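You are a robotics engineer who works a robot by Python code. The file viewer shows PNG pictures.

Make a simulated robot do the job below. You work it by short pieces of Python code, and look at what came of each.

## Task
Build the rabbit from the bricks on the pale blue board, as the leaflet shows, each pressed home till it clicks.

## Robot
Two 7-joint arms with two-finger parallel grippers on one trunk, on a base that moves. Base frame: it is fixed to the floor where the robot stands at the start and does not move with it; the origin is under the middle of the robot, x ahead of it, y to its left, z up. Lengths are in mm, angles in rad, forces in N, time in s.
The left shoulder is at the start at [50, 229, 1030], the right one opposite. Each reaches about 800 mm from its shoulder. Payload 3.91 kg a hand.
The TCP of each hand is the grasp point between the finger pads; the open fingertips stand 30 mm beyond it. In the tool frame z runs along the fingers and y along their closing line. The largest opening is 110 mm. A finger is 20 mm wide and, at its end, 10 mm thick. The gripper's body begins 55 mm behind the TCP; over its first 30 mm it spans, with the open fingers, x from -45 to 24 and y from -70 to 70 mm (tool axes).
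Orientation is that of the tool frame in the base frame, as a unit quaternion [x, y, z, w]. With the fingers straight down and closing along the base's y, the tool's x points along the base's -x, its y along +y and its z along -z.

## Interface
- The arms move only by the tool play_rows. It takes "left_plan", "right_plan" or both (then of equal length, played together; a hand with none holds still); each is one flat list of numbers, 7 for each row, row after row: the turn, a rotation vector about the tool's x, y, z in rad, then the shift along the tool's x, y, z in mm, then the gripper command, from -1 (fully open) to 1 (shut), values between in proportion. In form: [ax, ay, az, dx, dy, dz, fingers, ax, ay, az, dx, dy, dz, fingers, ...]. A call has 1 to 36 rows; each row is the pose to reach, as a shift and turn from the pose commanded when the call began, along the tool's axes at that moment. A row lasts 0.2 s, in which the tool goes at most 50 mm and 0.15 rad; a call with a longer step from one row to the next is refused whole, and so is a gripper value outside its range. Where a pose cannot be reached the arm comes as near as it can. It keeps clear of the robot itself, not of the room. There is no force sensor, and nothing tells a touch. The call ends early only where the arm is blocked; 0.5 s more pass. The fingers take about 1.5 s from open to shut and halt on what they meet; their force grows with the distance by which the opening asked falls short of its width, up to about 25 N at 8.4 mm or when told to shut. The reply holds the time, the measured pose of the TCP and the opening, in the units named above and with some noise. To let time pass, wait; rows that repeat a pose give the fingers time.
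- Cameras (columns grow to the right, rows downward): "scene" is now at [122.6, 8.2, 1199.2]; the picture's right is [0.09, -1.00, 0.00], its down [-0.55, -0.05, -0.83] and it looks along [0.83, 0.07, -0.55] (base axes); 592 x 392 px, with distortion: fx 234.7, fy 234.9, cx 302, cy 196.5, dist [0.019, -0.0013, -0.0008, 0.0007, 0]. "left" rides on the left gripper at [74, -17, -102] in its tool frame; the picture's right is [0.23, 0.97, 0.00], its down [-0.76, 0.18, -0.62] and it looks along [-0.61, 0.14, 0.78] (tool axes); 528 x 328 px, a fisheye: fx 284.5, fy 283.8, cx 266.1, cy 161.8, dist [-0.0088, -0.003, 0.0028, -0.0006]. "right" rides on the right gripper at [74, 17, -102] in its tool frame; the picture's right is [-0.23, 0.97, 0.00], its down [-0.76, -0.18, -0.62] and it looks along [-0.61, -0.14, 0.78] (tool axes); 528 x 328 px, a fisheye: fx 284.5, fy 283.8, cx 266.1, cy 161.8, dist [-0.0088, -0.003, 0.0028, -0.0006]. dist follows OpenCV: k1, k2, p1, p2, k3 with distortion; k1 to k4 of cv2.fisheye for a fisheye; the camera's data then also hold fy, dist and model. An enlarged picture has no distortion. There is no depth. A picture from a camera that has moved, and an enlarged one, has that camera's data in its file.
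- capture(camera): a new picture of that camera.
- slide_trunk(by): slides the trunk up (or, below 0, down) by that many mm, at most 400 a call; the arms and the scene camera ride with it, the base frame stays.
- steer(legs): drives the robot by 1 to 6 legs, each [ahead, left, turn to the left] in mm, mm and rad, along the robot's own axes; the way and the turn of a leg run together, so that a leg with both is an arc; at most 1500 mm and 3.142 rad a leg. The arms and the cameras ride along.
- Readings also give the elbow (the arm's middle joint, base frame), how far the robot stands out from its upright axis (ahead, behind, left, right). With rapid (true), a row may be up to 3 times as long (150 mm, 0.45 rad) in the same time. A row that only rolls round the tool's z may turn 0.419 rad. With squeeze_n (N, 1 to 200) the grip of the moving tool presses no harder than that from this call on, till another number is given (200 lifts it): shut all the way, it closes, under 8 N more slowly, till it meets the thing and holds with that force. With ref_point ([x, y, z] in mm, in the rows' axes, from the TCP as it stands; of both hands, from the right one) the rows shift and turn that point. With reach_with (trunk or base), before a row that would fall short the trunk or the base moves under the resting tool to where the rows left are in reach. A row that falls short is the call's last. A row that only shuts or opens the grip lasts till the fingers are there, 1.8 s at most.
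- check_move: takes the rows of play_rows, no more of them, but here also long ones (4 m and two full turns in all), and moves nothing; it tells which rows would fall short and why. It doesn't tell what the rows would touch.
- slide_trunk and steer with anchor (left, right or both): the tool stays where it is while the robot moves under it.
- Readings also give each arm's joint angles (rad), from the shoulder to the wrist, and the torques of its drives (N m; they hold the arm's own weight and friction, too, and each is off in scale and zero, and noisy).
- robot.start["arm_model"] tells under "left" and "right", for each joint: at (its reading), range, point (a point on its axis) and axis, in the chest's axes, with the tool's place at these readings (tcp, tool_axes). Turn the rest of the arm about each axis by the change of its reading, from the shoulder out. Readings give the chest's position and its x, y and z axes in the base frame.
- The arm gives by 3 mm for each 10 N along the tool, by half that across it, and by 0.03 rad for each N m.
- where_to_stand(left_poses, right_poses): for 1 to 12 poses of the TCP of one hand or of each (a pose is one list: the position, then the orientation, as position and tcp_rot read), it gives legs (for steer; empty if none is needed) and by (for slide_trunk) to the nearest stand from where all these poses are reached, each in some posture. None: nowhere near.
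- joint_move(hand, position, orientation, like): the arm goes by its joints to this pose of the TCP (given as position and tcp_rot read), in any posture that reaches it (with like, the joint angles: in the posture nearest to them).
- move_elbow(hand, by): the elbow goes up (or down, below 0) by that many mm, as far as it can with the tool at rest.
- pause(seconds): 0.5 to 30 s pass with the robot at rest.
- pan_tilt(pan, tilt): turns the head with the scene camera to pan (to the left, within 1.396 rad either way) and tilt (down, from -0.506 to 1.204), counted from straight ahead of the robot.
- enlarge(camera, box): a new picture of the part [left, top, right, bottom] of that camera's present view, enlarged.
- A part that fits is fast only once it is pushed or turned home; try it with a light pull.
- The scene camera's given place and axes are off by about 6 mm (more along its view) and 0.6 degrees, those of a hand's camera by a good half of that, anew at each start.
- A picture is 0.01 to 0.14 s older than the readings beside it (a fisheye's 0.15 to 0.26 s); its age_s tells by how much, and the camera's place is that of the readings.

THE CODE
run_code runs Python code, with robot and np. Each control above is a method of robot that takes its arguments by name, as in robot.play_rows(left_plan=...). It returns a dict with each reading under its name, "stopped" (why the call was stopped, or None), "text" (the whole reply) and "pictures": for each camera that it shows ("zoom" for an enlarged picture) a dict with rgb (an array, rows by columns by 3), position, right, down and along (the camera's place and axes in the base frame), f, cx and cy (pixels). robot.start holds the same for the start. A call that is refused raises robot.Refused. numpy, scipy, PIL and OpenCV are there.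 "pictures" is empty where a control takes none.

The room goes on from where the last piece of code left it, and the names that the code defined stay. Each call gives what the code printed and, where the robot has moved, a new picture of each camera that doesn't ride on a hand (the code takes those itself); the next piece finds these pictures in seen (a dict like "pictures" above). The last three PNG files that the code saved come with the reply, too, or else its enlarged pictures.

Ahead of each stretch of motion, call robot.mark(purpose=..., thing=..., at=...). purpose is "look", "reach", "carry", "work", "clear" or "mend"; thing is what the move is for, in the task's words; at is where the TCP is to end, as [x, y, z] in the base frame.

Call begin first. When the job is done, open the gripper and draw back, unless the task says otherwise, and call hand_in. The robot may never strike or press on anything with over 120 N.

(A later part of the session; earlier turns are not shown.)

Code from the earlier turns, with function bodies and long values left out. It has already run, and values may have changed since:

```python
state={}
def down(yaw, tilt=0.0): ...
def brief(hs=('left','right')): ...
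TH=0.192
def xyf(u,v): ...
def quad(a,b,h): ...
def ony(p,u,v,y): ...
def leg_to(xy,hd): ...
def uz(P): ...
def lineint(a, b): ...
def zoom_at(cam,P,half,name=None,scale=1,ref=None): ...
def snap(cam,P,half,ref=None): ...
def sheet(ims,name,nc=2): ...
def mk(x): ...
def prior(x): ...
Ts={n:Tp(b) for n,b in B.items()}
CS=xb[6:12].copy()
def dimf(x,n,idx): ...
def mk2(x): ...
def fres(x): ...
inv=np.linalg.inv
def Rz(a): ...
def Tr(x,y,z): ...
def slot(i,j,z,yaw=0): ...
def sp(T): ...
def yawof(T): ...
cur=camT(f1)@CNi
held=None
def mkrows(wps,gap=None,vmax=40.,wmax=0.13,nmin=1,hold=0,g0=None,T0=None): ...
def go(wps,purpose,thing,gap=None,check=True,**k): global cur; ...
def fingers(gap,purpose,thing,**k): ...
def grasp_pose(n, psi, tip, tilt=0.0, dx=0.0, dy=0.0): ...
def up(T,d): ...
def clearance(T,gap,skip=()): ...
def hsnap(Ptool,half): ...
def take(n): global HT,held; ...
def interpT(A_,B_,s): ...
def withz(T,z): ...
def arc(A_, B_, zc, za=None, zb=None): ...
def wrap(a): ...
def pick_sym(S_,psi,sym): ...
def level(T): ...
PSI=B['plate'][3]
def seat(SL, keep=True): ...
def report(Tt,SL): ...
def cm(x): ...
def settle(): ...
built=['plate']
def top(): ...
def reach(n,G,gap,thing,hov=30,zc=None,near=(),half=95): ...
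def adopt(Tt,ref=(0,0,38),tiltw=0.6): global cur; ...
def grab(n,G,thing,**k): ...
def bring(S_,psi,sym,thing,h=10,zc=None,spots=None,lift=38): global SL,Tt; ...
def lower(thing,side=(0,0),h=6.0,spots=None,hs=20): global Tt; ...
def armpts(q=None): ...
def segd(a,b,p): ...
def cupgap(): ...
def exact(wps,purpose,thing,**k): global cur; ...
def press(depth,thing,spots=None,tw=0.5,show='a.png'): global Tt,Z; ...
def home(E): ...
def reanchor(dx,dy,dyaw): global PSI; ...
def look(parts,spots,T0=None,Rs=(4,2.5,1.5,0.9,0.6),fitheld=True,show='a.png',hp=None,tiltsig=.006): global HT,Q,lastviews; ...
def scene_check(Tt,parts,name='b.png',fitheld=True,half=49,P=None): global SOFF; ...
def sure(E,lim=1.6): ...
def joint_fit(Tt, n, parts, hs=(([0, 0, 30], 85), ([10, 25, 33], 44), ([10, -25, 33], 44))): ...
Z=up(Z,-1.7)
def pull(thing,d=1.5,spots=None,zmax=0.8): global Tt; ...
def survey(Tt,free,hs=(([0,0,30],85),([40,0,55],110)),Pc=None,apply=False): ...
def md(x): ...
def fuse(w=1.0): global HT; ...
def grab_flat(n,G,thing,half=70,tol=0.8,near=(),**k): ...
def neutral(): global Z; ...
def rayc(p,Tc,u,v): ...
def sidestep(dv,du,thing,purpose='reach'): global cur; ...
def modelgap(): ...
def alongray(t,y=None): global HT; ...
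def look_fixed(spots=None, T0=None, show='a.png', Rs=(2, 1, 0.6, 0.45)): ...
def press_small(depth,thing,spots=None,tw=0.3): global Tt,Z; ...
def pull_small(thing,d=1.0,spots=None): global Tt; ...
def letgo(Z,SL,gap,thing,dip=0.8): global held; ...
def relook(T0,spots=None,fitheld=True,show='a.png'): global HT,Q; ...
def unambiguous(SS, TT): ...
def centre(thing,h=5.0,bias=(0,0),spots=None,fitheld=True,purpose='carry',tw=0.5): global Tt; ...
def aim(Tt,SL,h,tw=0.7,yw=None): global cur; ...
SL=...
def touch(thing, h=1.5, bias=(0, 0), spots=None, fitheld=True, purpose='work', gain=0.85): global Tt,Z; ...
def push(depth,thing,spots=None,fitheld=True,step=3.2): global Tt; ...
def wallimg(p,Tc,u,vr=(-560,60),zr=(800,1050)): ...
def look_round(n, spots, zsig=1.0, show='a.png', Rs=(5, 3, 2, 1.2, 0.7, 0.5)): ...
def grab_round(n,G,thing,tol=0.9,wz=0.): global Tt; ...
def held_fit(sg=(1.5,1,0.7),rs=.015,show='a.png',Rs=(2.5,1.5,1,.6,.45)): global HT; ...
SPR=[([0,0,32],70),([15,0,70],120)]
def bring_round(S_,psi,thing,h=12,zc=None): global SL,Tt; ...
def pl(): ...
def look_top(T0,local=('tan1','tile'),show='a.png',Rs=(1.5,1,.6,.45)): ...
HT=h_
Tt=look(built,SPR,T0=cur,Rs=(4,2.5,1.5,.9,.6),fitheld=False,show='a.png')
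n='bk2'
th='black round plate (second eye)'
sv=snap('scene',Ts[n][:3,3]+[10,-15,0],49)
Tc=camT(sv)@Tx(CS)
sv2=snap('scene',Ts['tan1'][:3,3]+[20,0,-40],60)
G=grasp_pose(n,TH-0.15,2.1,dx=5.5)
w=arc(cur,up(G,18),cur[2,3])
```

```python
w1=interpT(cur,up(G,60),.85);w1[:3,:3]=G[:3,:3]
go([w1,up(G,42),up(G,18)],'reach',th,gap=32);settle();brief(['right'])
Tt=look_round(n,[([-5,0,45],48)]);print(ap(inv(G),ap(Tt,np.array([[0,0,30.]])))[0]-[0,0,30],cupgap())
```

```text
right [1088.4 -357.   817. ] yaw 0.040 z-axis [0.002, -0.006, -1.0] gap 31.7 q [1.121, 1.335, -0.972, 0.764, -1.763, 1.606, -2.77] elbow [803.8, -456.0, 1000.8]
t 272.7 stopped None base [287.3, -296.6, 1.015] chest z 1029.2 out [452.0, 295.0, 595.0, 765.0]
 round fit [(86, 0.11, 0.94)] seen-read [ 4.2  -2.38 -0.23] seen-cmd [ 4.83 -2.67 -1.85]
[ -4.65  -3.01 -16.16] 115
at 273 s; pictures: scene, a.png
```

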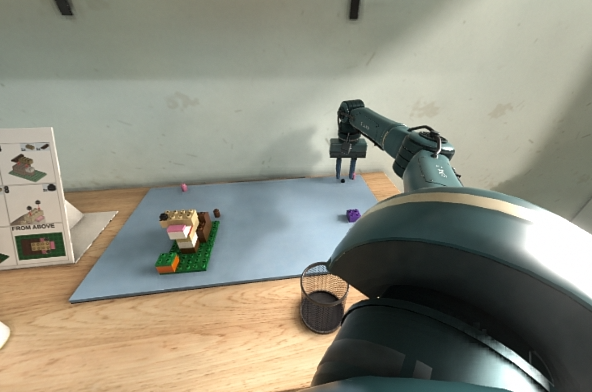

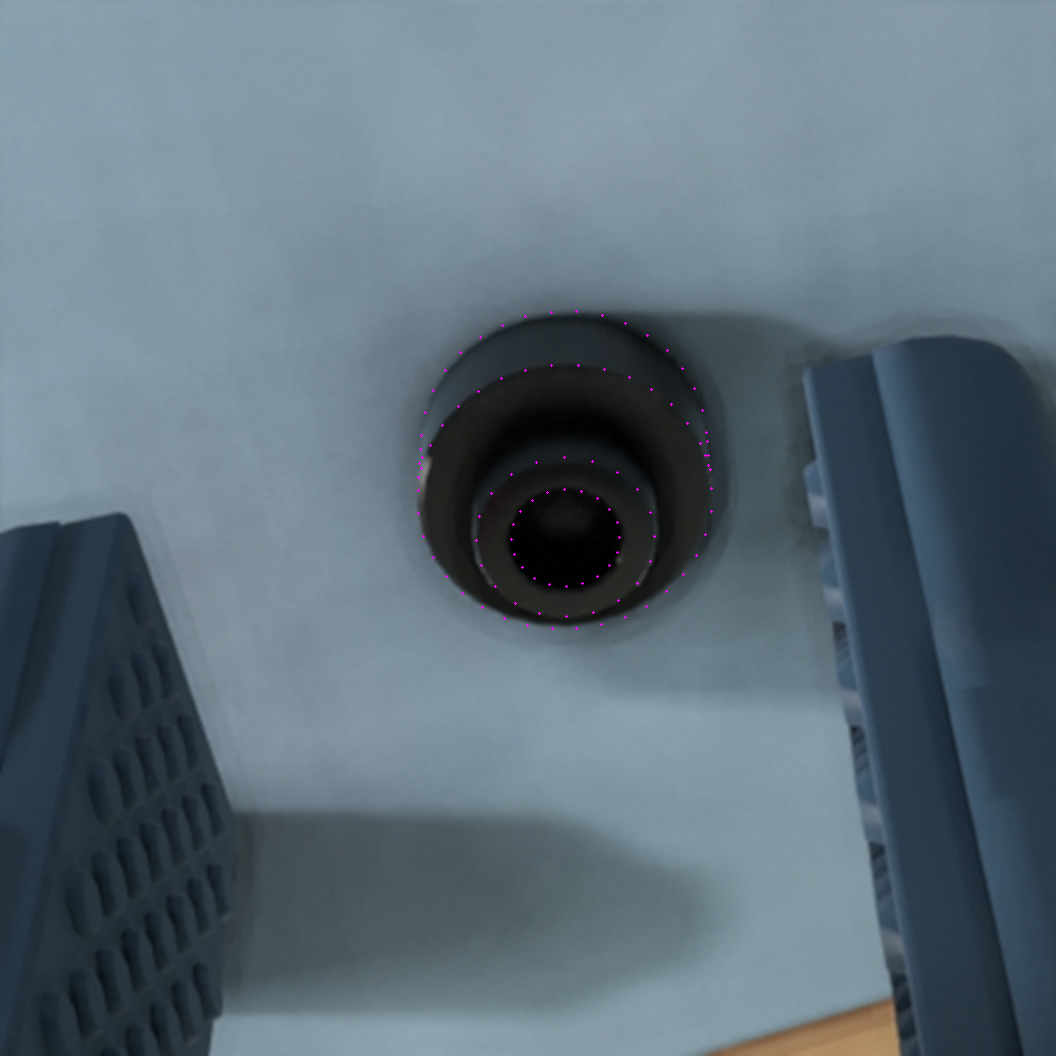

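```python
G=grasp_pose(n,TH-0.15,2.4,dx=5.8)
adopt(Tt,ref=(0,0,30),tiltw=0.5);grab_round(n,G,th);held_fit(show='c.png');brief(['right'])
```

```text
seen-cmd rot (base axes, mrad) [-4.9   2.05 -0.99]
 round fit [(94, 0.11, 0.87)] seen-read [ 2.55 -2.01 -0.07] seen-cmd [0.18 1.06 0.04]
 tips off (tool axes) [-0.21  1.11 -0.04]
 seen-cmd rot (base axes, mrad) [1.77 0.46 1.24]
 gap 14.5 in hand [-5.58 -1.11 32.44]
 held fit [(0, 'bk2', 76, 0.13, 0.88)] [-5.62 -0.07 32.7 ] [ 3.35 -1.03]
right [1082.8 -353.8  803.8] yaw 0.040 z-axis [0.002, 0.004, -1.0] gap 14.5 q [1.059, 1.351, -0.976, 0.806, -1.71, 1.56, -2.744] elbow [804.3, -462.8, 996.8]
t 275.7 stopped None base [287.3, -296.6, 1.015] chest z 1029.2 out [452.0, 295.0, 595.0, 759.0]
at 276 s; pictures: scene, c.png
```

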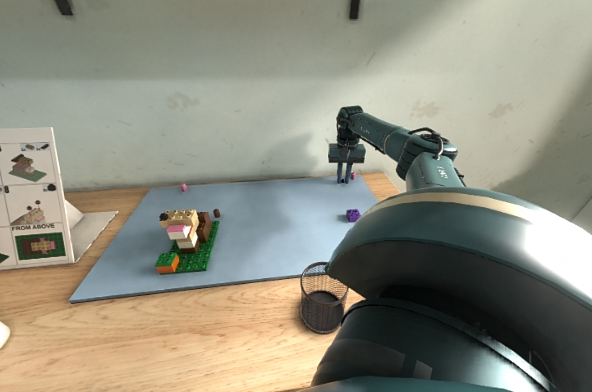

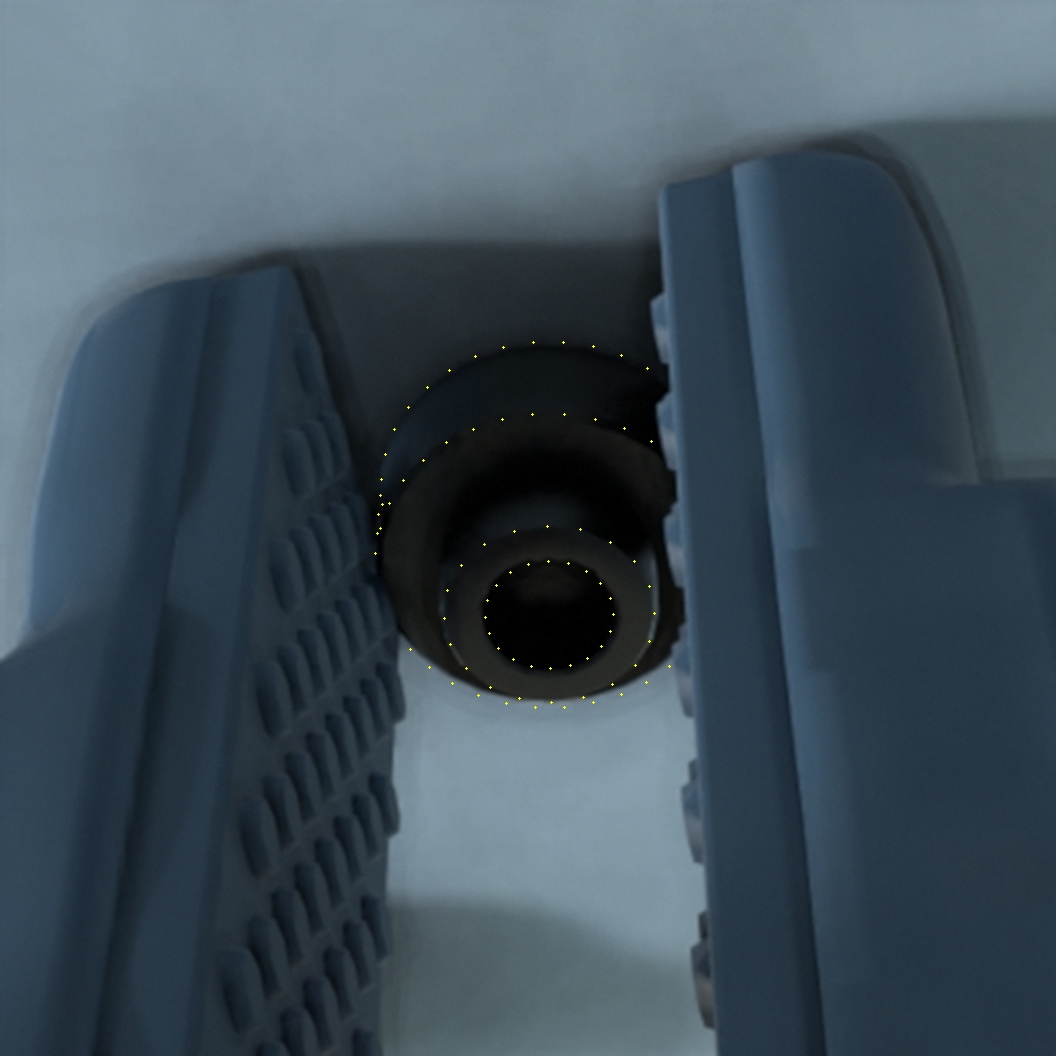

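```python
S_=slot(6,4,108.8+.8);SL_=pick_sym(S_,PSI+np.pi/4,360);print(SL_[:3,3],clearance(seat(SL_,False),15.6),clearance(seat(SL_,False),22))
SL=SL_;H=up(seat(SL,False),12);zc=H[2,3]+10
w=[up(cur,15),withz(interpT(cur,H,.12),860),withz(interpT(cur,H,.55),zc),withz(interpT(cur,H,.93),zc),H]
print([x[:3,3].round() for x in w])
go(w,'carry',th);settle();brief(['right'])
held_fit(sg=(.7,.5,.4),show='c.png',Rs=(1.2,.8,.5))
Tt=look(built,SPR,T0=cur,Rs=(6,4,2.5,1.2,.7,.5),fitheld=False,show=None)
vs,Tc,TT,nm=lastviews;sheet([overlay(p,Tc[0],TT[0],built+[held],1.3,{held:(255,255,0)}) for p in vs],'a.png');pl()
```

```text
[748.98   4.4  879.93] {'tan1': 2.2} {'tan1': 2.2}
[array([1088., -356.,  818.]), array([1047., -313.,  860.]), array([ 900., -160.,  935.]), array([770., -25., 935.]), array([746.,  -0., 925.])]
right [742.2   0.7 925.5] yaw 0.974 z-axis [0.001, -0.002, -1.0] gap 14.5 q [1.503, 0.768, -1.215, 1.628, -1.606, 1.881, -2.257] elbow [802.7, -277.4, 1022.7]
t 279.7 stopped None base [287.3, -296.6, 1.015] chest z 1032.4 out [539.0, 295.0, 595.0, 502.0]
 held fit [(0, 'bk2', 77, 0.09, 0.83)] [-5.59 -0.02 32.7 ] [3.21 1.77]
 fit q 0.78 (n 2075) held 1.00 | seen-read [ 0.99  0.76 -0.66] [ -2.02  -2.34 -11.69] | seen-cmd [-2.72  2.32  0.43]
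 in plate axes [-2.32  2.98 12.45]
at 280 s; pictures: scene, c.png, a.png
```

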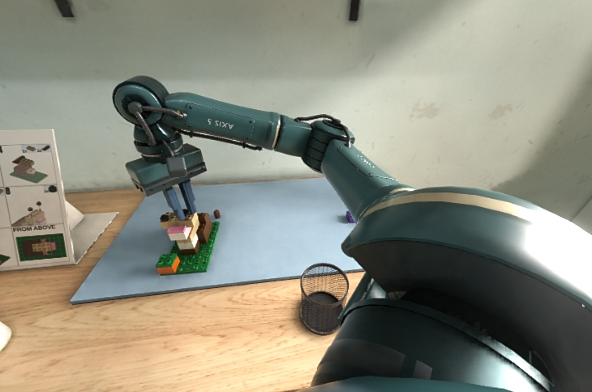

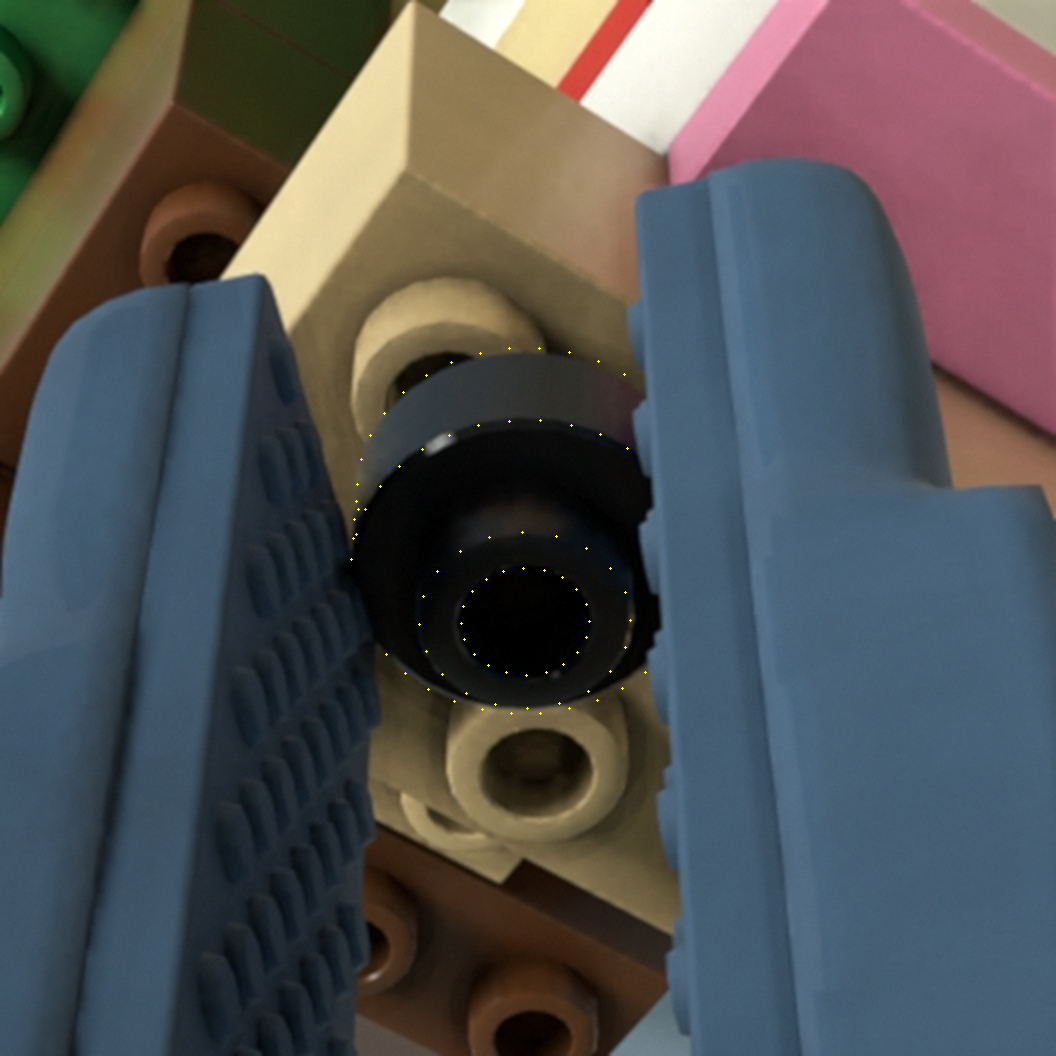

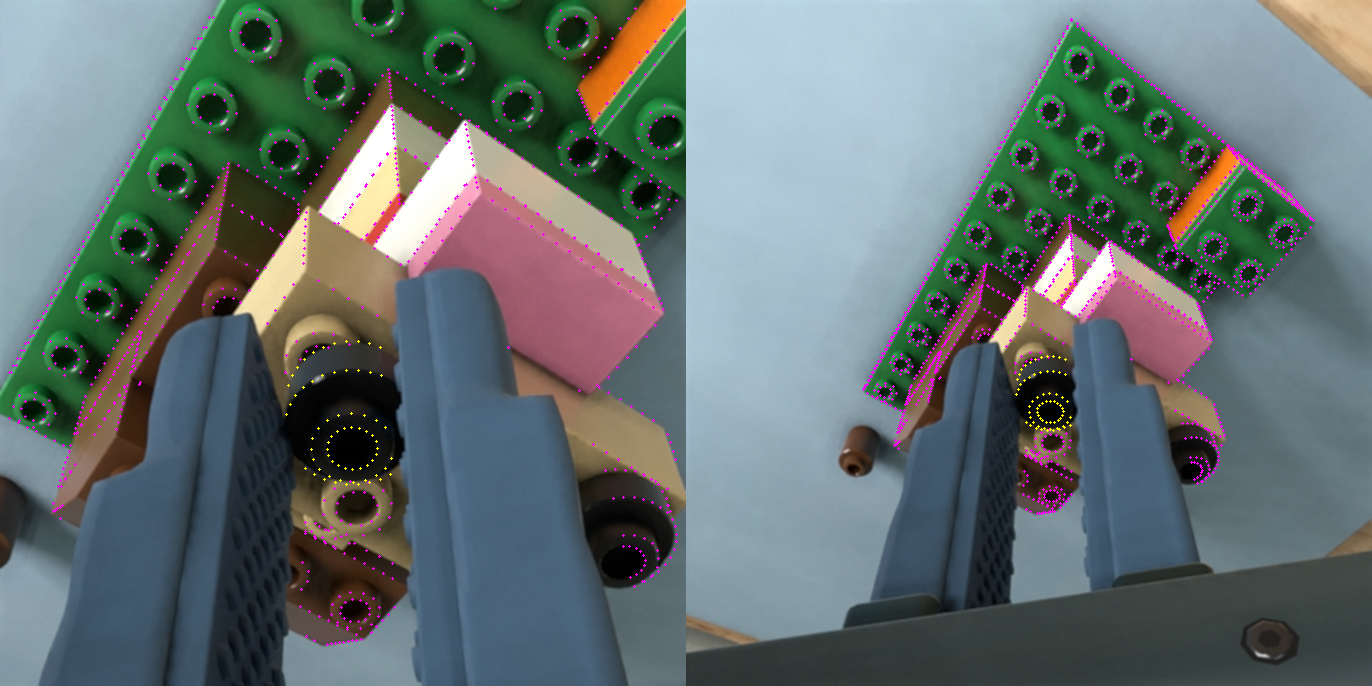

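```python
alongray(-0.9,y=-0.05);print(HT[:3,3]);report(Tt,SL)
exact([aim(Tt,SL,5.8,tw=0)],'carry',th);settle();Tt=look_top(cur);pl();report(Tt,SL);_=scene_check(Tt,built)
```

```text
[-5.12 -0.05 31.93]
 part in slot frame: xyz [-0.12  3.71 13.21] rot mrad [ 5.62 -2.39 13.27]
 fit q 0.79 (n 1877) held 1.00 | seen-read [0.46 1.18 0.54] [ -1.42  -4.06 -12.38] | seen-cmd [ 0.58 -0.78  0.84]
 local shift [ 0.1  -0.04  0.09] [('tan1', 62, 0.19, 0.87), ('tile', 47, 0.14, 0.89), ('tan1', 53, 0.14, 0.96), ('tile', 19, 0.1, 1.0)]
 in plate axes [ 0.52 -0.95  6.72]
 part in slot frame: xyz [-0.27 -1.05  6.72] rot mrad [ 5.39 -1.86 13.29]
 scene q 0.81: held is off by [-0.14  0.35  0.13] [(0, 'bk2', 44, 0.17, 0.82)]
at 281 s; pictures: scene, a.png, b.png
```

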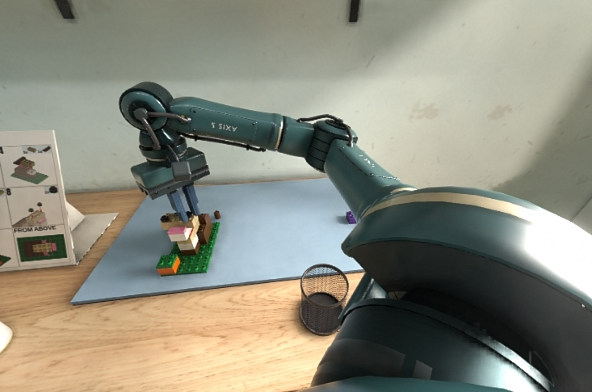

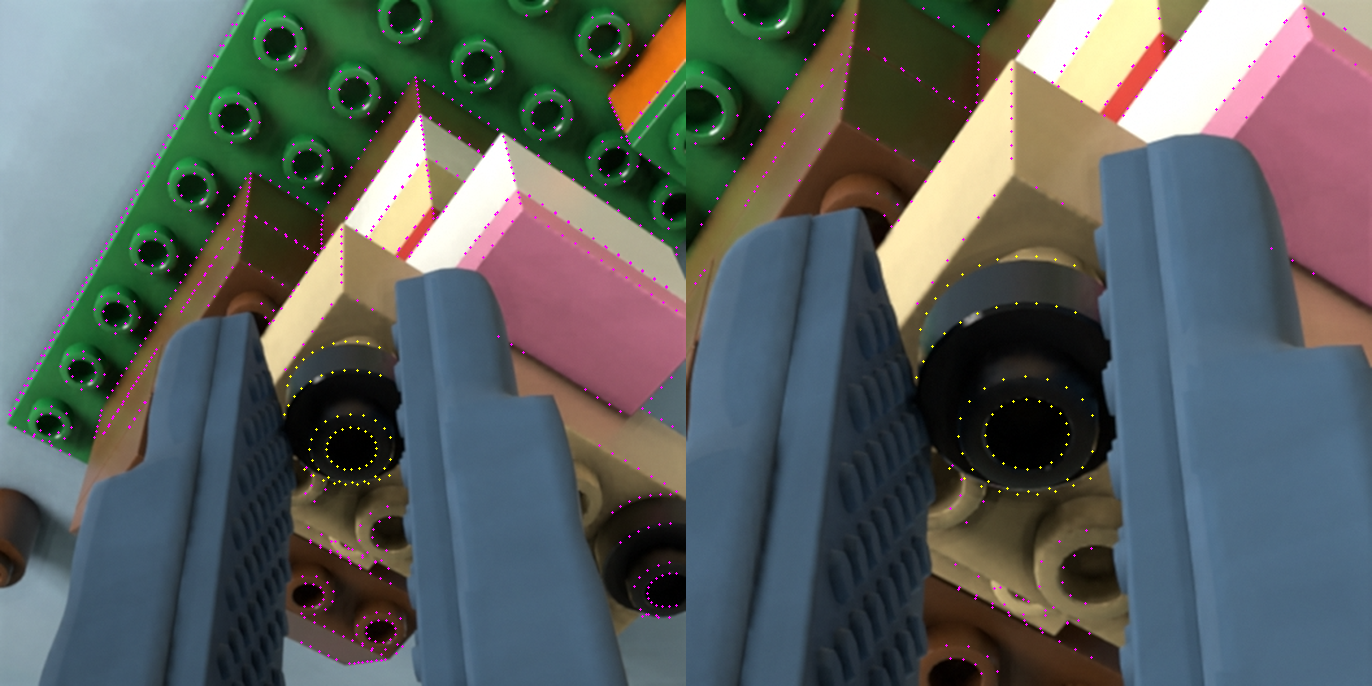

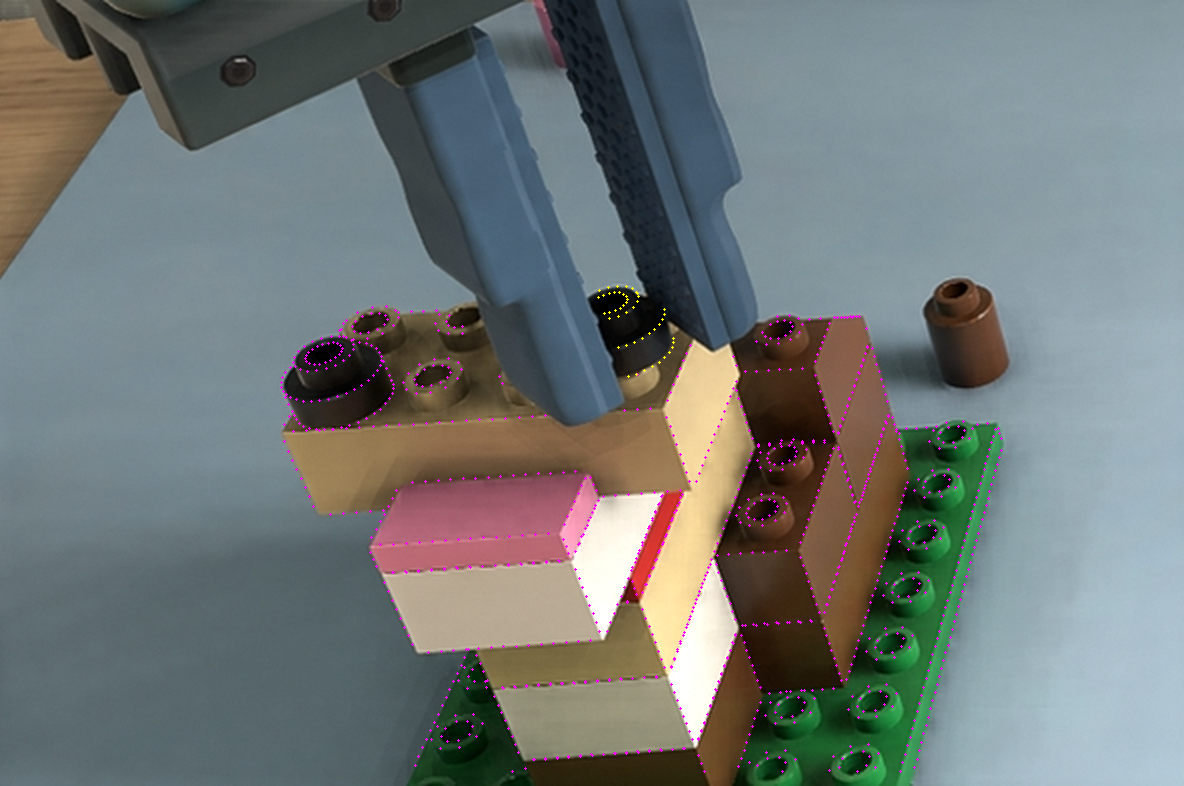

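```python
E=touch(th,h=1.5,spots=SPR,fitheld=False,gain=0.85);Tt=look_top(Tt);pl()
```

```text
fit q 0.81 (n 1923) held 1.00 | seen-read [ 0.48  0.24 -0.22] [ -1.6   -2.71 -12.86] | seen-cmd [-0.7   1.17  2.82]
 part in slot frame: xyz [0.55 1.13 4.33] rot mrad [ 6.15 -3.99 12.95]
 fit q 0.80 (n 1927) held 1.00 | seen-read [ 0.48  0.24 -0.23] [ -1.57  -2.73 -12.91] | seen-cmd [-0.7   1.17  2.81]
 local shift [ 0.07 -0.03  0.13] [('tan1', 64, 0.18, 0.91), ('tile', 46, 0.16, 0.83), ('tan1', 54, 0.12, 0.94), ('tile', 18, 0.12, 1.0)]
 in plate axes [-0.3   1.16  4.45]
at 282 s; pictures: scene, a.png
```

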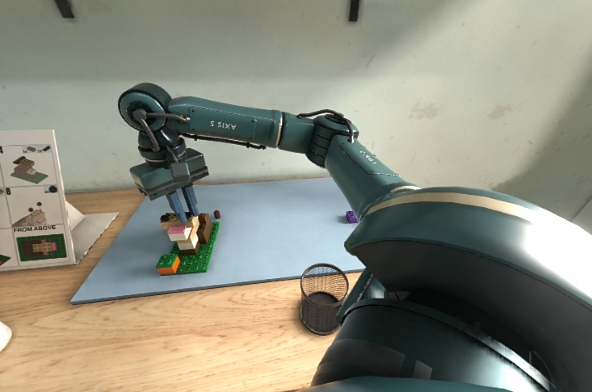

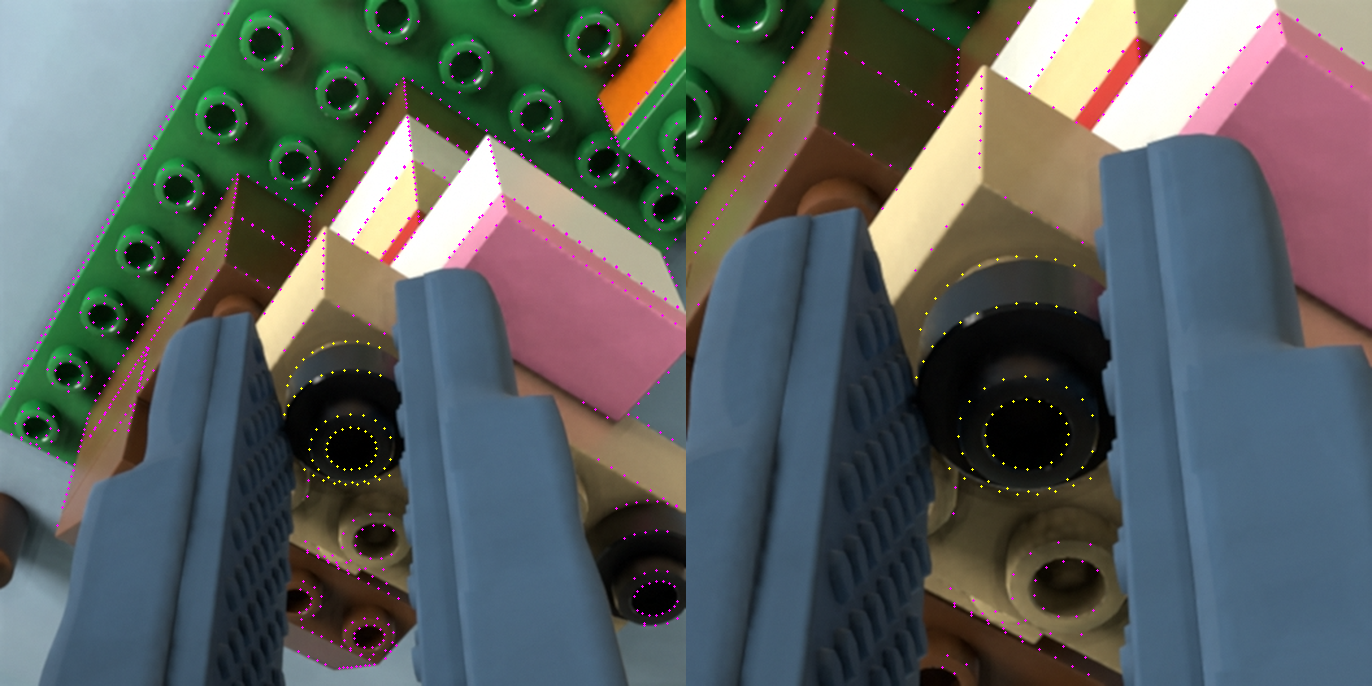

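```python
brief(['right'])
e=(Tt@HT)[:3,3]-SL[:3,3];e[2]=0
Z=Tr(*(-0.75*e))@Z
exact([up(Tr(*(0.75*e))@Z,4.6),up(Z,5.0)],'mend',th+' (line up with the stud)');settle();brief(['right'])
Tt=look_top(cur);pl();_=scene_check(Tt,built)
```

```text
right [744.4   0.1 916.9] yaw 0.974 z-axis [0.002, 0.001, -1.0] gap 14.5 q [1.55, 0.794, -1.314, 1.635, -1.574, 1.812, -2.262] elbow [803.5, -286.1, 1034.0]
t 282.0 stopped None base [287.3, -296.6, 1.015] chest z 1033.6 out [539.0, 295.0, 595.0, 505.0]
right [743.7  -0.8 917.2] yaw 0.974 z-axis [0.001, -0.002, -1.0] gap 14.5 q [1.55, 0.796, -1.312, 1.637, -1.573, 1.815, -2.262] elbow [803.5, -286.1, 1034.0]
t 283.1 stopped None base [287.3, -296.6, 1.015] chest z 1033.6 out [538.0, 295.0, 595.0, 506.0]
 fit q 0.80 (n 1869) held 1.00 | seen-read [ 0.13  0.92 -1.09] [ -2.16  -1.07 -13.91] | seen-cmd [-1.05  1.13 -0.77]
 local shift [ 0.08 -0.04  0.13] [('tan1', 63, 0.17, 0.94), ('tile', 42, 0.14, 0.83), ('tan1', 53, 0.11, 0.98), ('tile', 15, 0.08, 1.0)]
 in plate axes [-0.45  0.24  4.36]
 scene q 0.80: held is off by [-0.03  0.22  0.15] [(0, 'bk2', 46, 0.15, 0.85)]
at 283 s; pictures: scene, a.png, b.png
```

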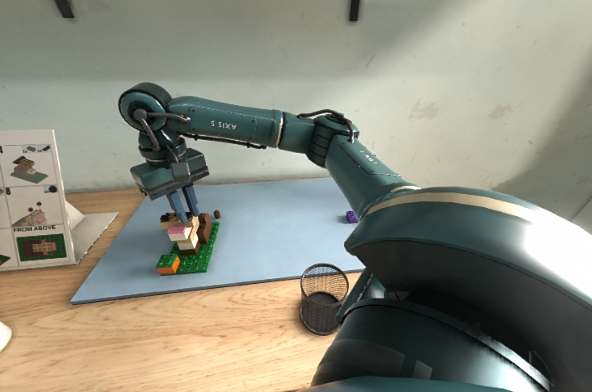

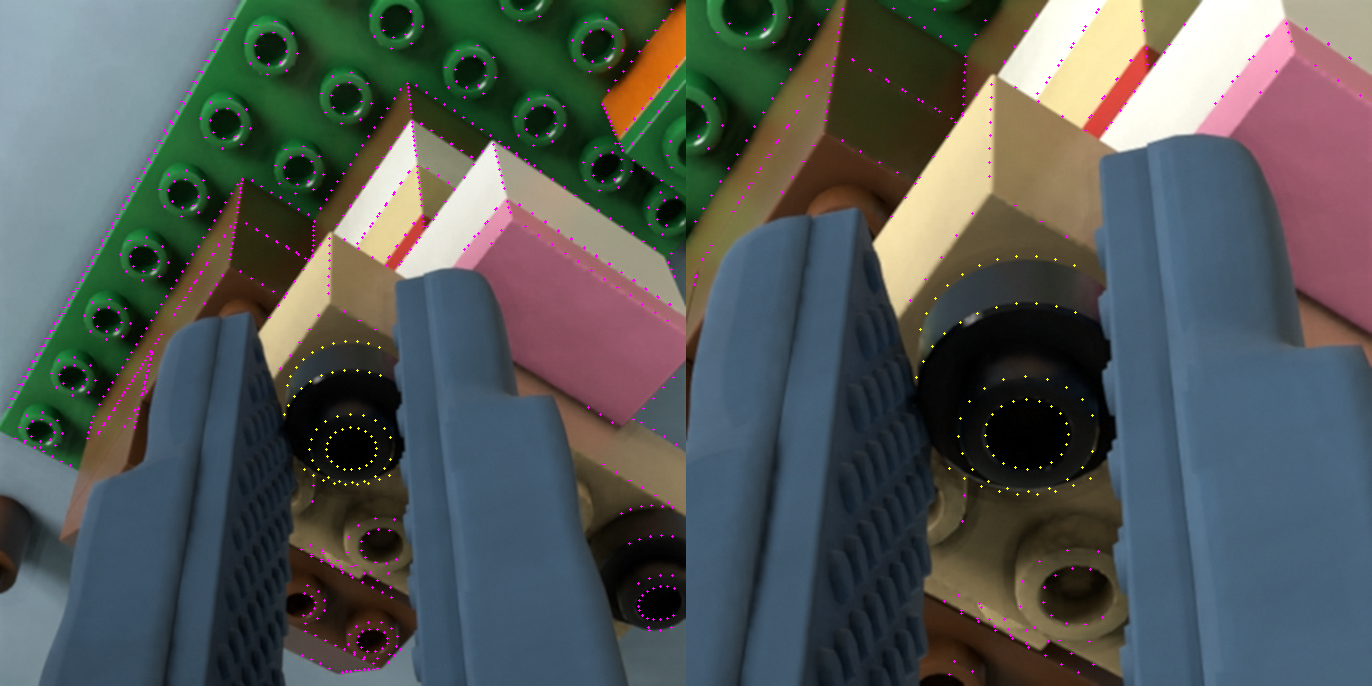

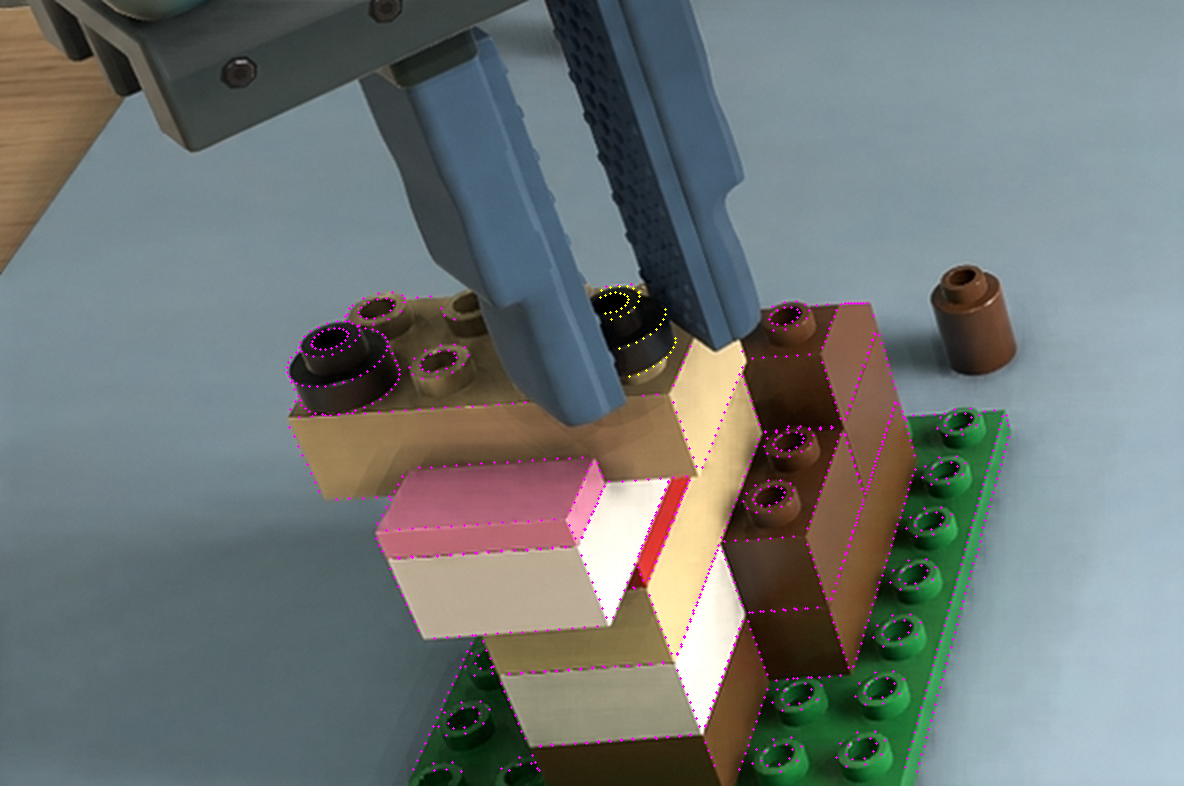

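```python
d=Ts['plate'][:3,:3]@np.array([0.42,-0.32,0])
cur=Tt.copy();Z=up(Tr(*d)@Tt,-4.3)
exact([up(Z,4.8),up(Z,4.6),up(Z,3.2),up(Z,1.5)],'work',th+' (onto the stud)');settle();brief(['right'])
Tt=look_top(up(Z,3));pl()
```

```text
right [745.3  -1.5 915.4] yaw 0.974 z-axis [0.002, 0.001, -1.0] gap 14.5 q [1.546, 0.798, -1.314, 1.637, -1.574, 1.812, -2.262] elbow [804.5, -284.1, 1033.7]
t 284.7 stopped None base [287.3, -296.6, 1.015] chest z 1033.6 out [538.0, 295.0, 595.0, 506.0]
 fit q 0.80 (n 1851) held 1.00 | seen-read [0.44 0.51 1.31] [ -1.24  -2.5  -10.94] | seen-cmd [-0.28 -0.12  1.55]
 local shift [ 0.1  -0.03  0.15] [('tan1', 60, 0.18, 0.92), ('tile', 42, 0.17, 0.76), ('tan1', 52, 0.14, 0.96), ('tile', 15, 0.09, 1.0)]
 in plate axes [-0.21 -0.16  3.27]
at 285 s; pictures: scene, a.png
```

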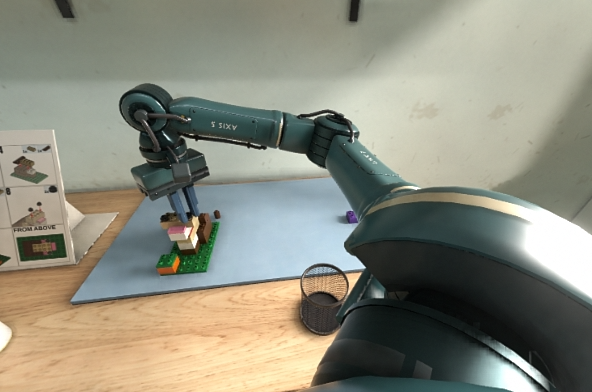

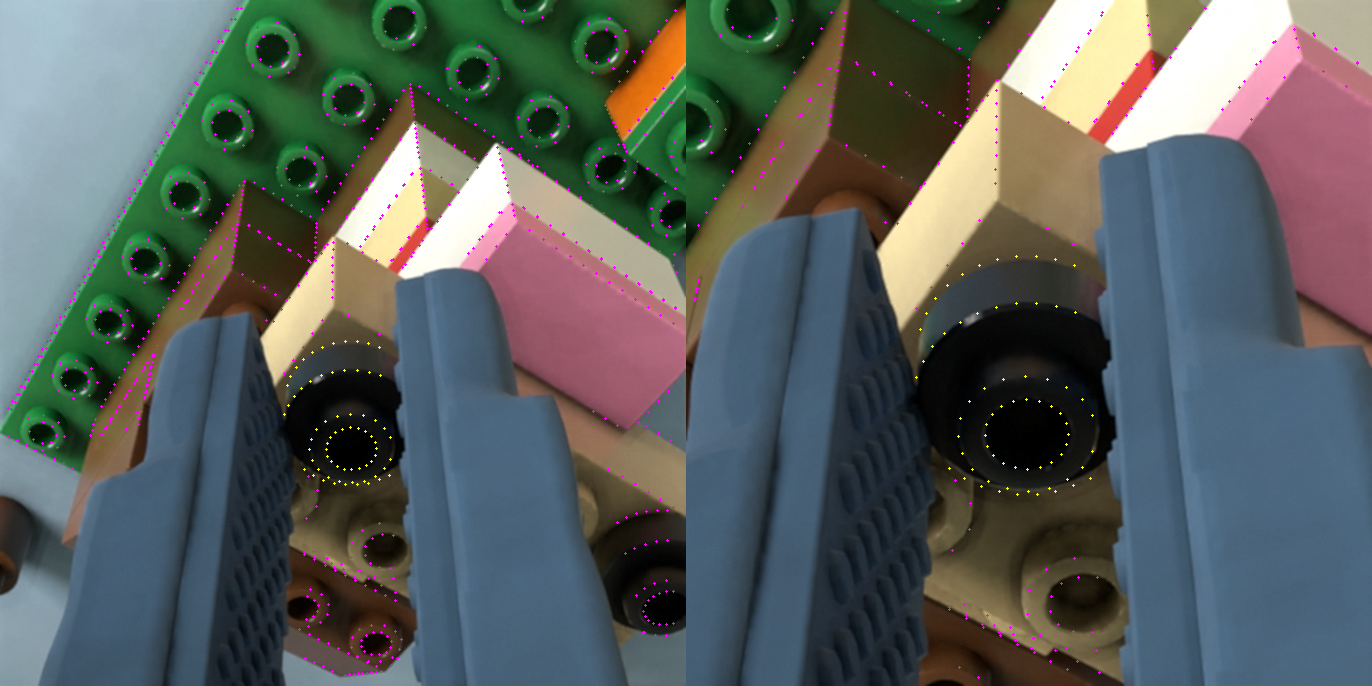

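```python
E=push(3.3,th,spots=SPR,fitheld=False);Tt=look_top(Tt);pl();print(state['right_finger_gap']);_=scene_check(Tt,built)
```

```text
[10.68, 0.11, 4.31, 0.42, 0.05, -0.17, -0.01]
 fit q 0.80 (n 1787) held 1.00 | seen-read [ 0.44  0.52 -0.41] [ -3.43  -0.61 -11.72] | seen-cmd [-0.32 -0.14  3.27]
 part in slot frame: xyz [-0.31  0.14  0.04] rot mrad [ 5.82 -4.1  11.65]
 fit q 0.80 (n 1793) held 1.00 | seen-read [ 0.43  0.51 -0.43] [ -3.42  -0.74 -11.69] | seen-cmd [-0.32 -0.15  3.25]
 local shift [0.06 0.01 0.1 ] [('tan1', 59, 0.17, 0.97), ('tile', 40, 0.16, 0.8), ('tan1', 49, 0.18, 0.94), ('tile', 14, 0.13, 1.0)]
 in plate axes [-0.25 -0.11  0.13]
14.5
 scene q 0.80: held is off by [0.08 0.06 0.14] [(0, 'bk2', 43, 0.16, 0.81)]
at 286 s; pictures: scene, a.png, b.png
```

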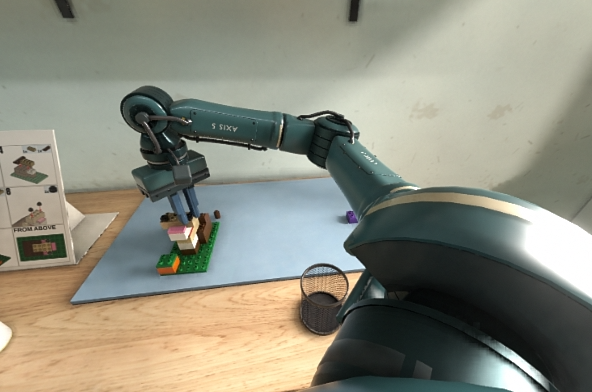

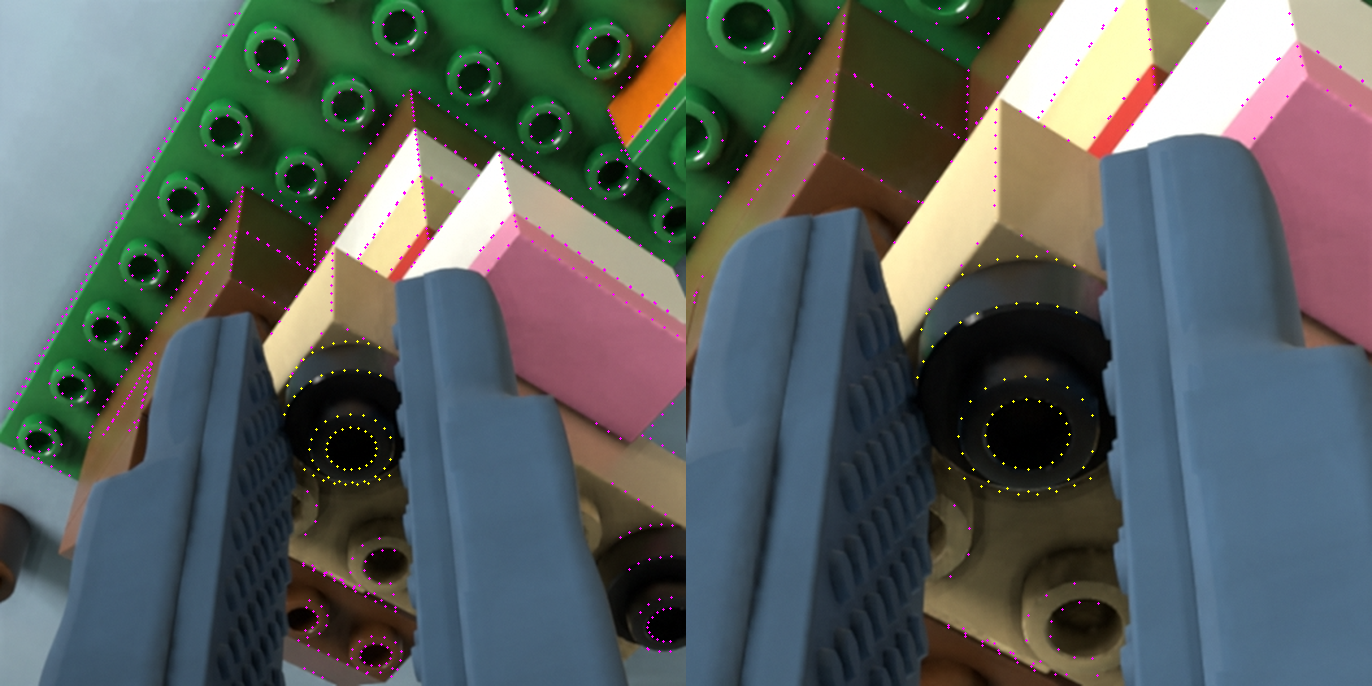

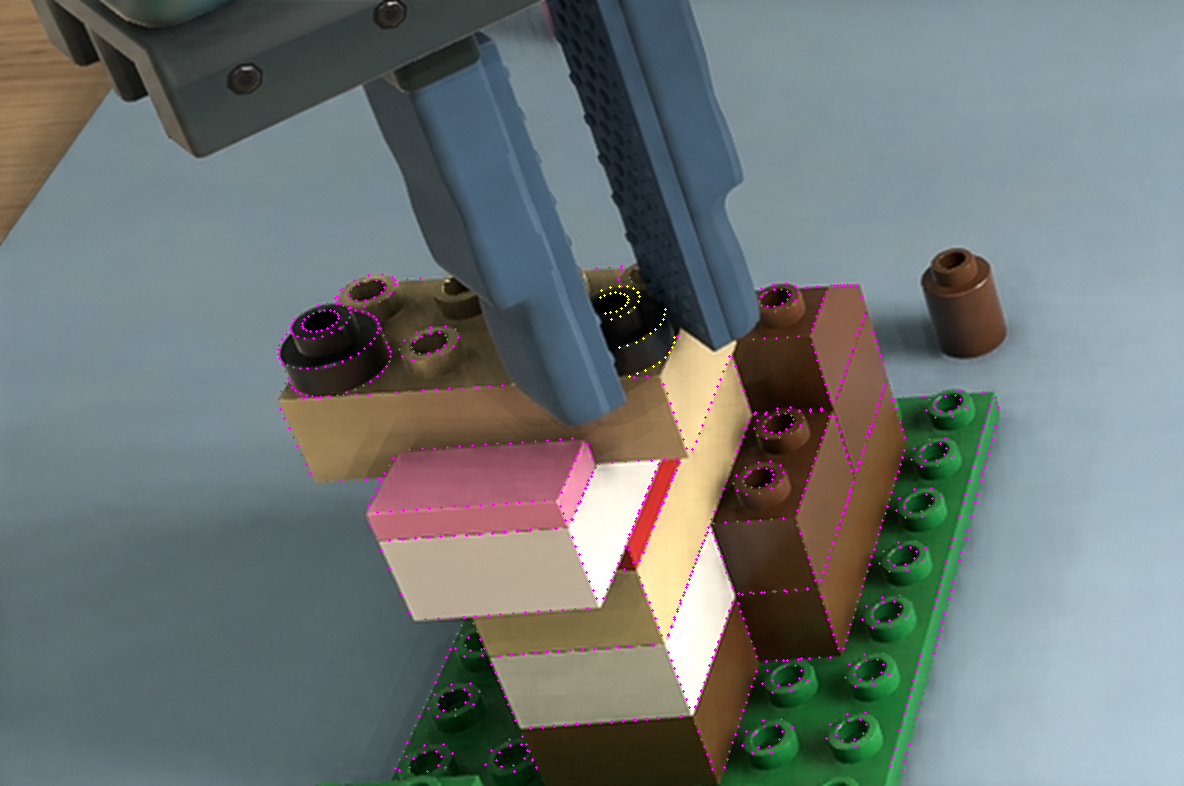

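```python
neutral();ok=pull_small(th,d=0.9,spots=SPR)
def bodyclear(T,skip=()):
    a=np.array([[x,y,z] for x in np.linspace(-45,24,8) for y in np.linspace(-72,72,15) for z in(-55,-70,-85)])
    b=np.array([[x,y,z] for x in np.linspace(24,100,8) for y in np.linspace(-15,45,7) for z in(-78,-95,-115)])
    o={}
    for nm_,pts in(('body',a),('cam',b)):
        W=ap(T,pts);o[nm_]=min((round(float(min((ap(inv(Tn),W)@p_[:,:3].T-p_[:,3]).max(1).min() for p_ in GE[k]['prims'])),1),k) for k,Tn in Ts.items() if k not in skip)
    return o
for ps in (0.6,0.8,1.0,1.3):
    G=grasp_pose('bc1',PSI+ps,8.5);print(ps,clearance(G,30,skip=('bc1',)),bodyclear(G,('bc1',)))
for j in(1,4):
    S_=slot(5,j,109.6);T_=T4(S_[:3,3]+[0,0,8],down(PSI,0))@Tr(0,0,-30);print(j,clearance(T_,14.6),clearance(T_,24))
```

```text
fit q 0.81 (n 1859) held 1.00 | seen-read [ 1.45 -0.43 -1.5 ] [-11.51 -17.84  -8.98] | seen-cmd [-0.34 -0.64 -0.94]
 part in slot frame: xyz [-0.3   0.13  0.17] rot mrad [ 14.52 -17.45   9.76]
 HOLDS
0.6 {'plate': 5.2} {'body': (25.0, 'slope'), 'cam': (17.5, 'tan1')}
0.8 {'plate': 2.6, 'brC': 14.3, 'brB': 14.3, 'slope': 14.3} {'body': (25.0, 'slope'), 'cam': (28.3, 'tan1')}
1.0 {'plate': 2.1, 'brC': 12.1, 'brB': 12.1, 'slope': 12.1} {'body': (25.0, 'slope'), 'cam': (39.1, 'tan1')}
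1.3 {'plate': 2.1, 'brC': 11.0, 'brB': 11.0, 'slope': 11.0} {'body': (25.0, 'slope'), 'cam': (48.0, 'slope')}
1 {'tan1': 4.0, 'bk1': 1.8} {'tan1': 4.0, 'bk1': 5.8}
4 {'tan1': 4.0} {'tan1': 4.0}
at 288 s; pictures: scene, c.png
```

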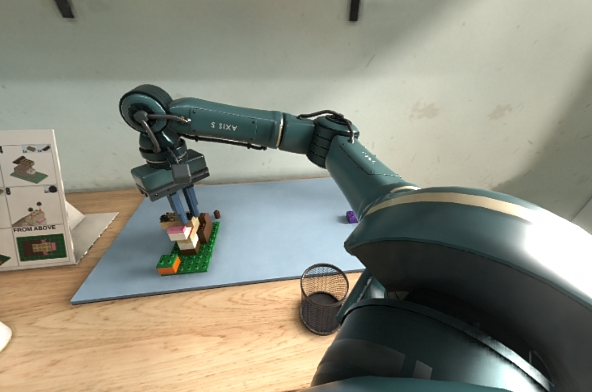

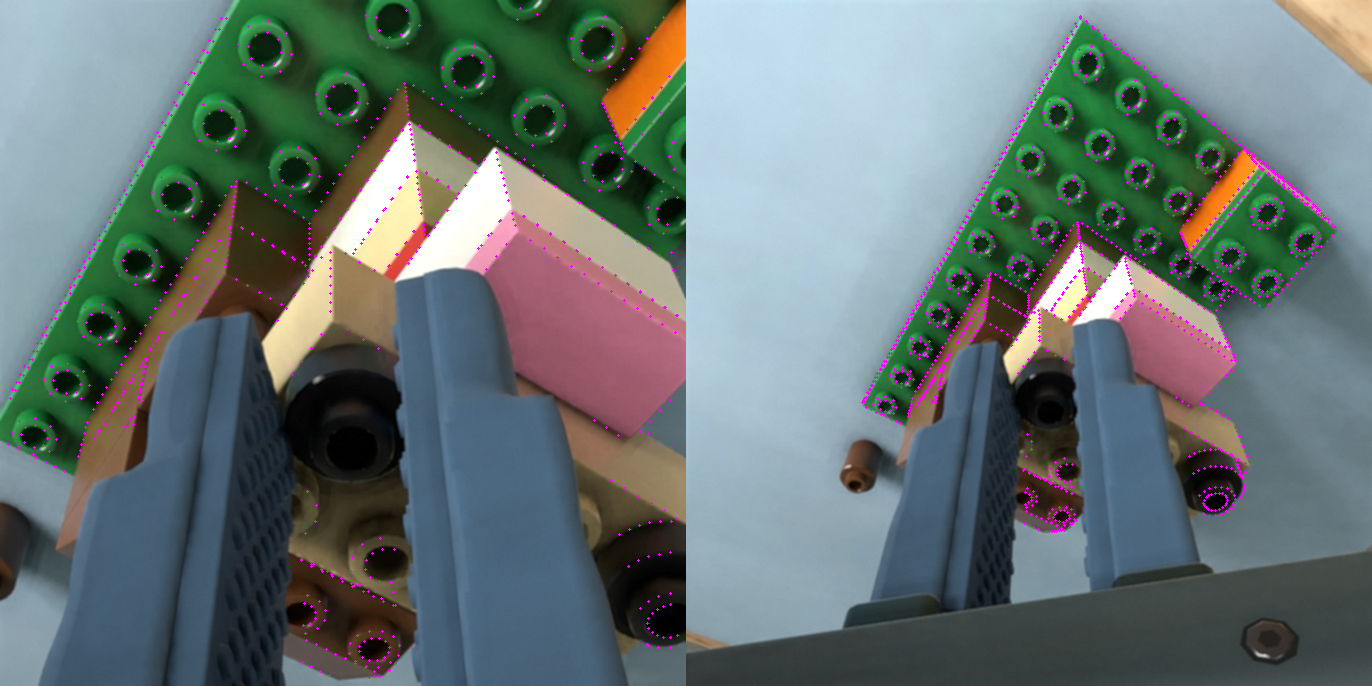

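```python
letgo(Z,SL,22,th,dip=2.0)
go([up(Z,8),up(Z,24)],'clear',th,gap=28,g0=1)
n='bc1';th='brown round brick (first ear)'
G=grasp_pose(n,PSI+0.75,9.5,dx=-1.5);print(clearance(G,28,skip=(n,)),bodyclear(G,(n,)))
A_=cur.copy();w=[withz(interpT(A_,G,.45),A_[2,3]+3),withz(interpT(A_,G,.93),A_[2,3]-12),up(G,70),up(G,22)]
print([(clearance(x,28),bodyclear(x)) for x in w])
go(w,'reach',th,gap=28);settle();brief(['right'])
Tt=look(built,[([0,0,45],60),([40,30,30],110)],T0=cur,Rs=(4,2.5,1.5,.9,.6),fitheld=False,show='b.png')
T2=look_round(n,[([0,0,42],48)]);print(T2[:3,3]-Tt[:3,3])
```

```text
{'plate': 5.0} {'body': (26.0, 'slope'), 'cam': (27.9, 'tan1')}
[({}, {'body': (103.5, 'bk1'), 'cam': (126.4, 'bk1')}), ({}, {'body': (88.6, 'bk1'), 'cam': (111.6, 'bk1')}), ({}, {'body': (50.9, 'tan1'), 'cam': (67.4, 'bk2')}), ({'bc1': 9.3}, {'body': (42.0, 'tan1'), 'cam': (29.9, 'tan1')})]
right [881.1  10.2 831.4] yaw 0.922 z-axis [-0.001, -0.003, -1.0] gap 27.7 q [1.473, 0.77, -1.421, 1.138, -1.669, 1.618, -2.69] elbow [803.9, -280.1, 1011.5]
t 293.0 stopped None base [287.3, -296.6, 1.015] chest z 1030.2 out [619.0, 295.0, 595.0, 493.0]
 fit q 0.93 (n 417) held 1.00 | seen-read [ 1.54  3.13 -0.61] [  1.13  -0.32 -11.34] | seen-cmd [ 1.09  0.84 -0.74]
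 round fit [(101, 0.1, 0.91)] seen-read [ 1.51 -1.21 -0.14] seen-cmd [ 1.05 -3.5  -0.27]
[-0.03 -4.34  0.48]
at 293 s; pictures: scene, b.png, a.png
```

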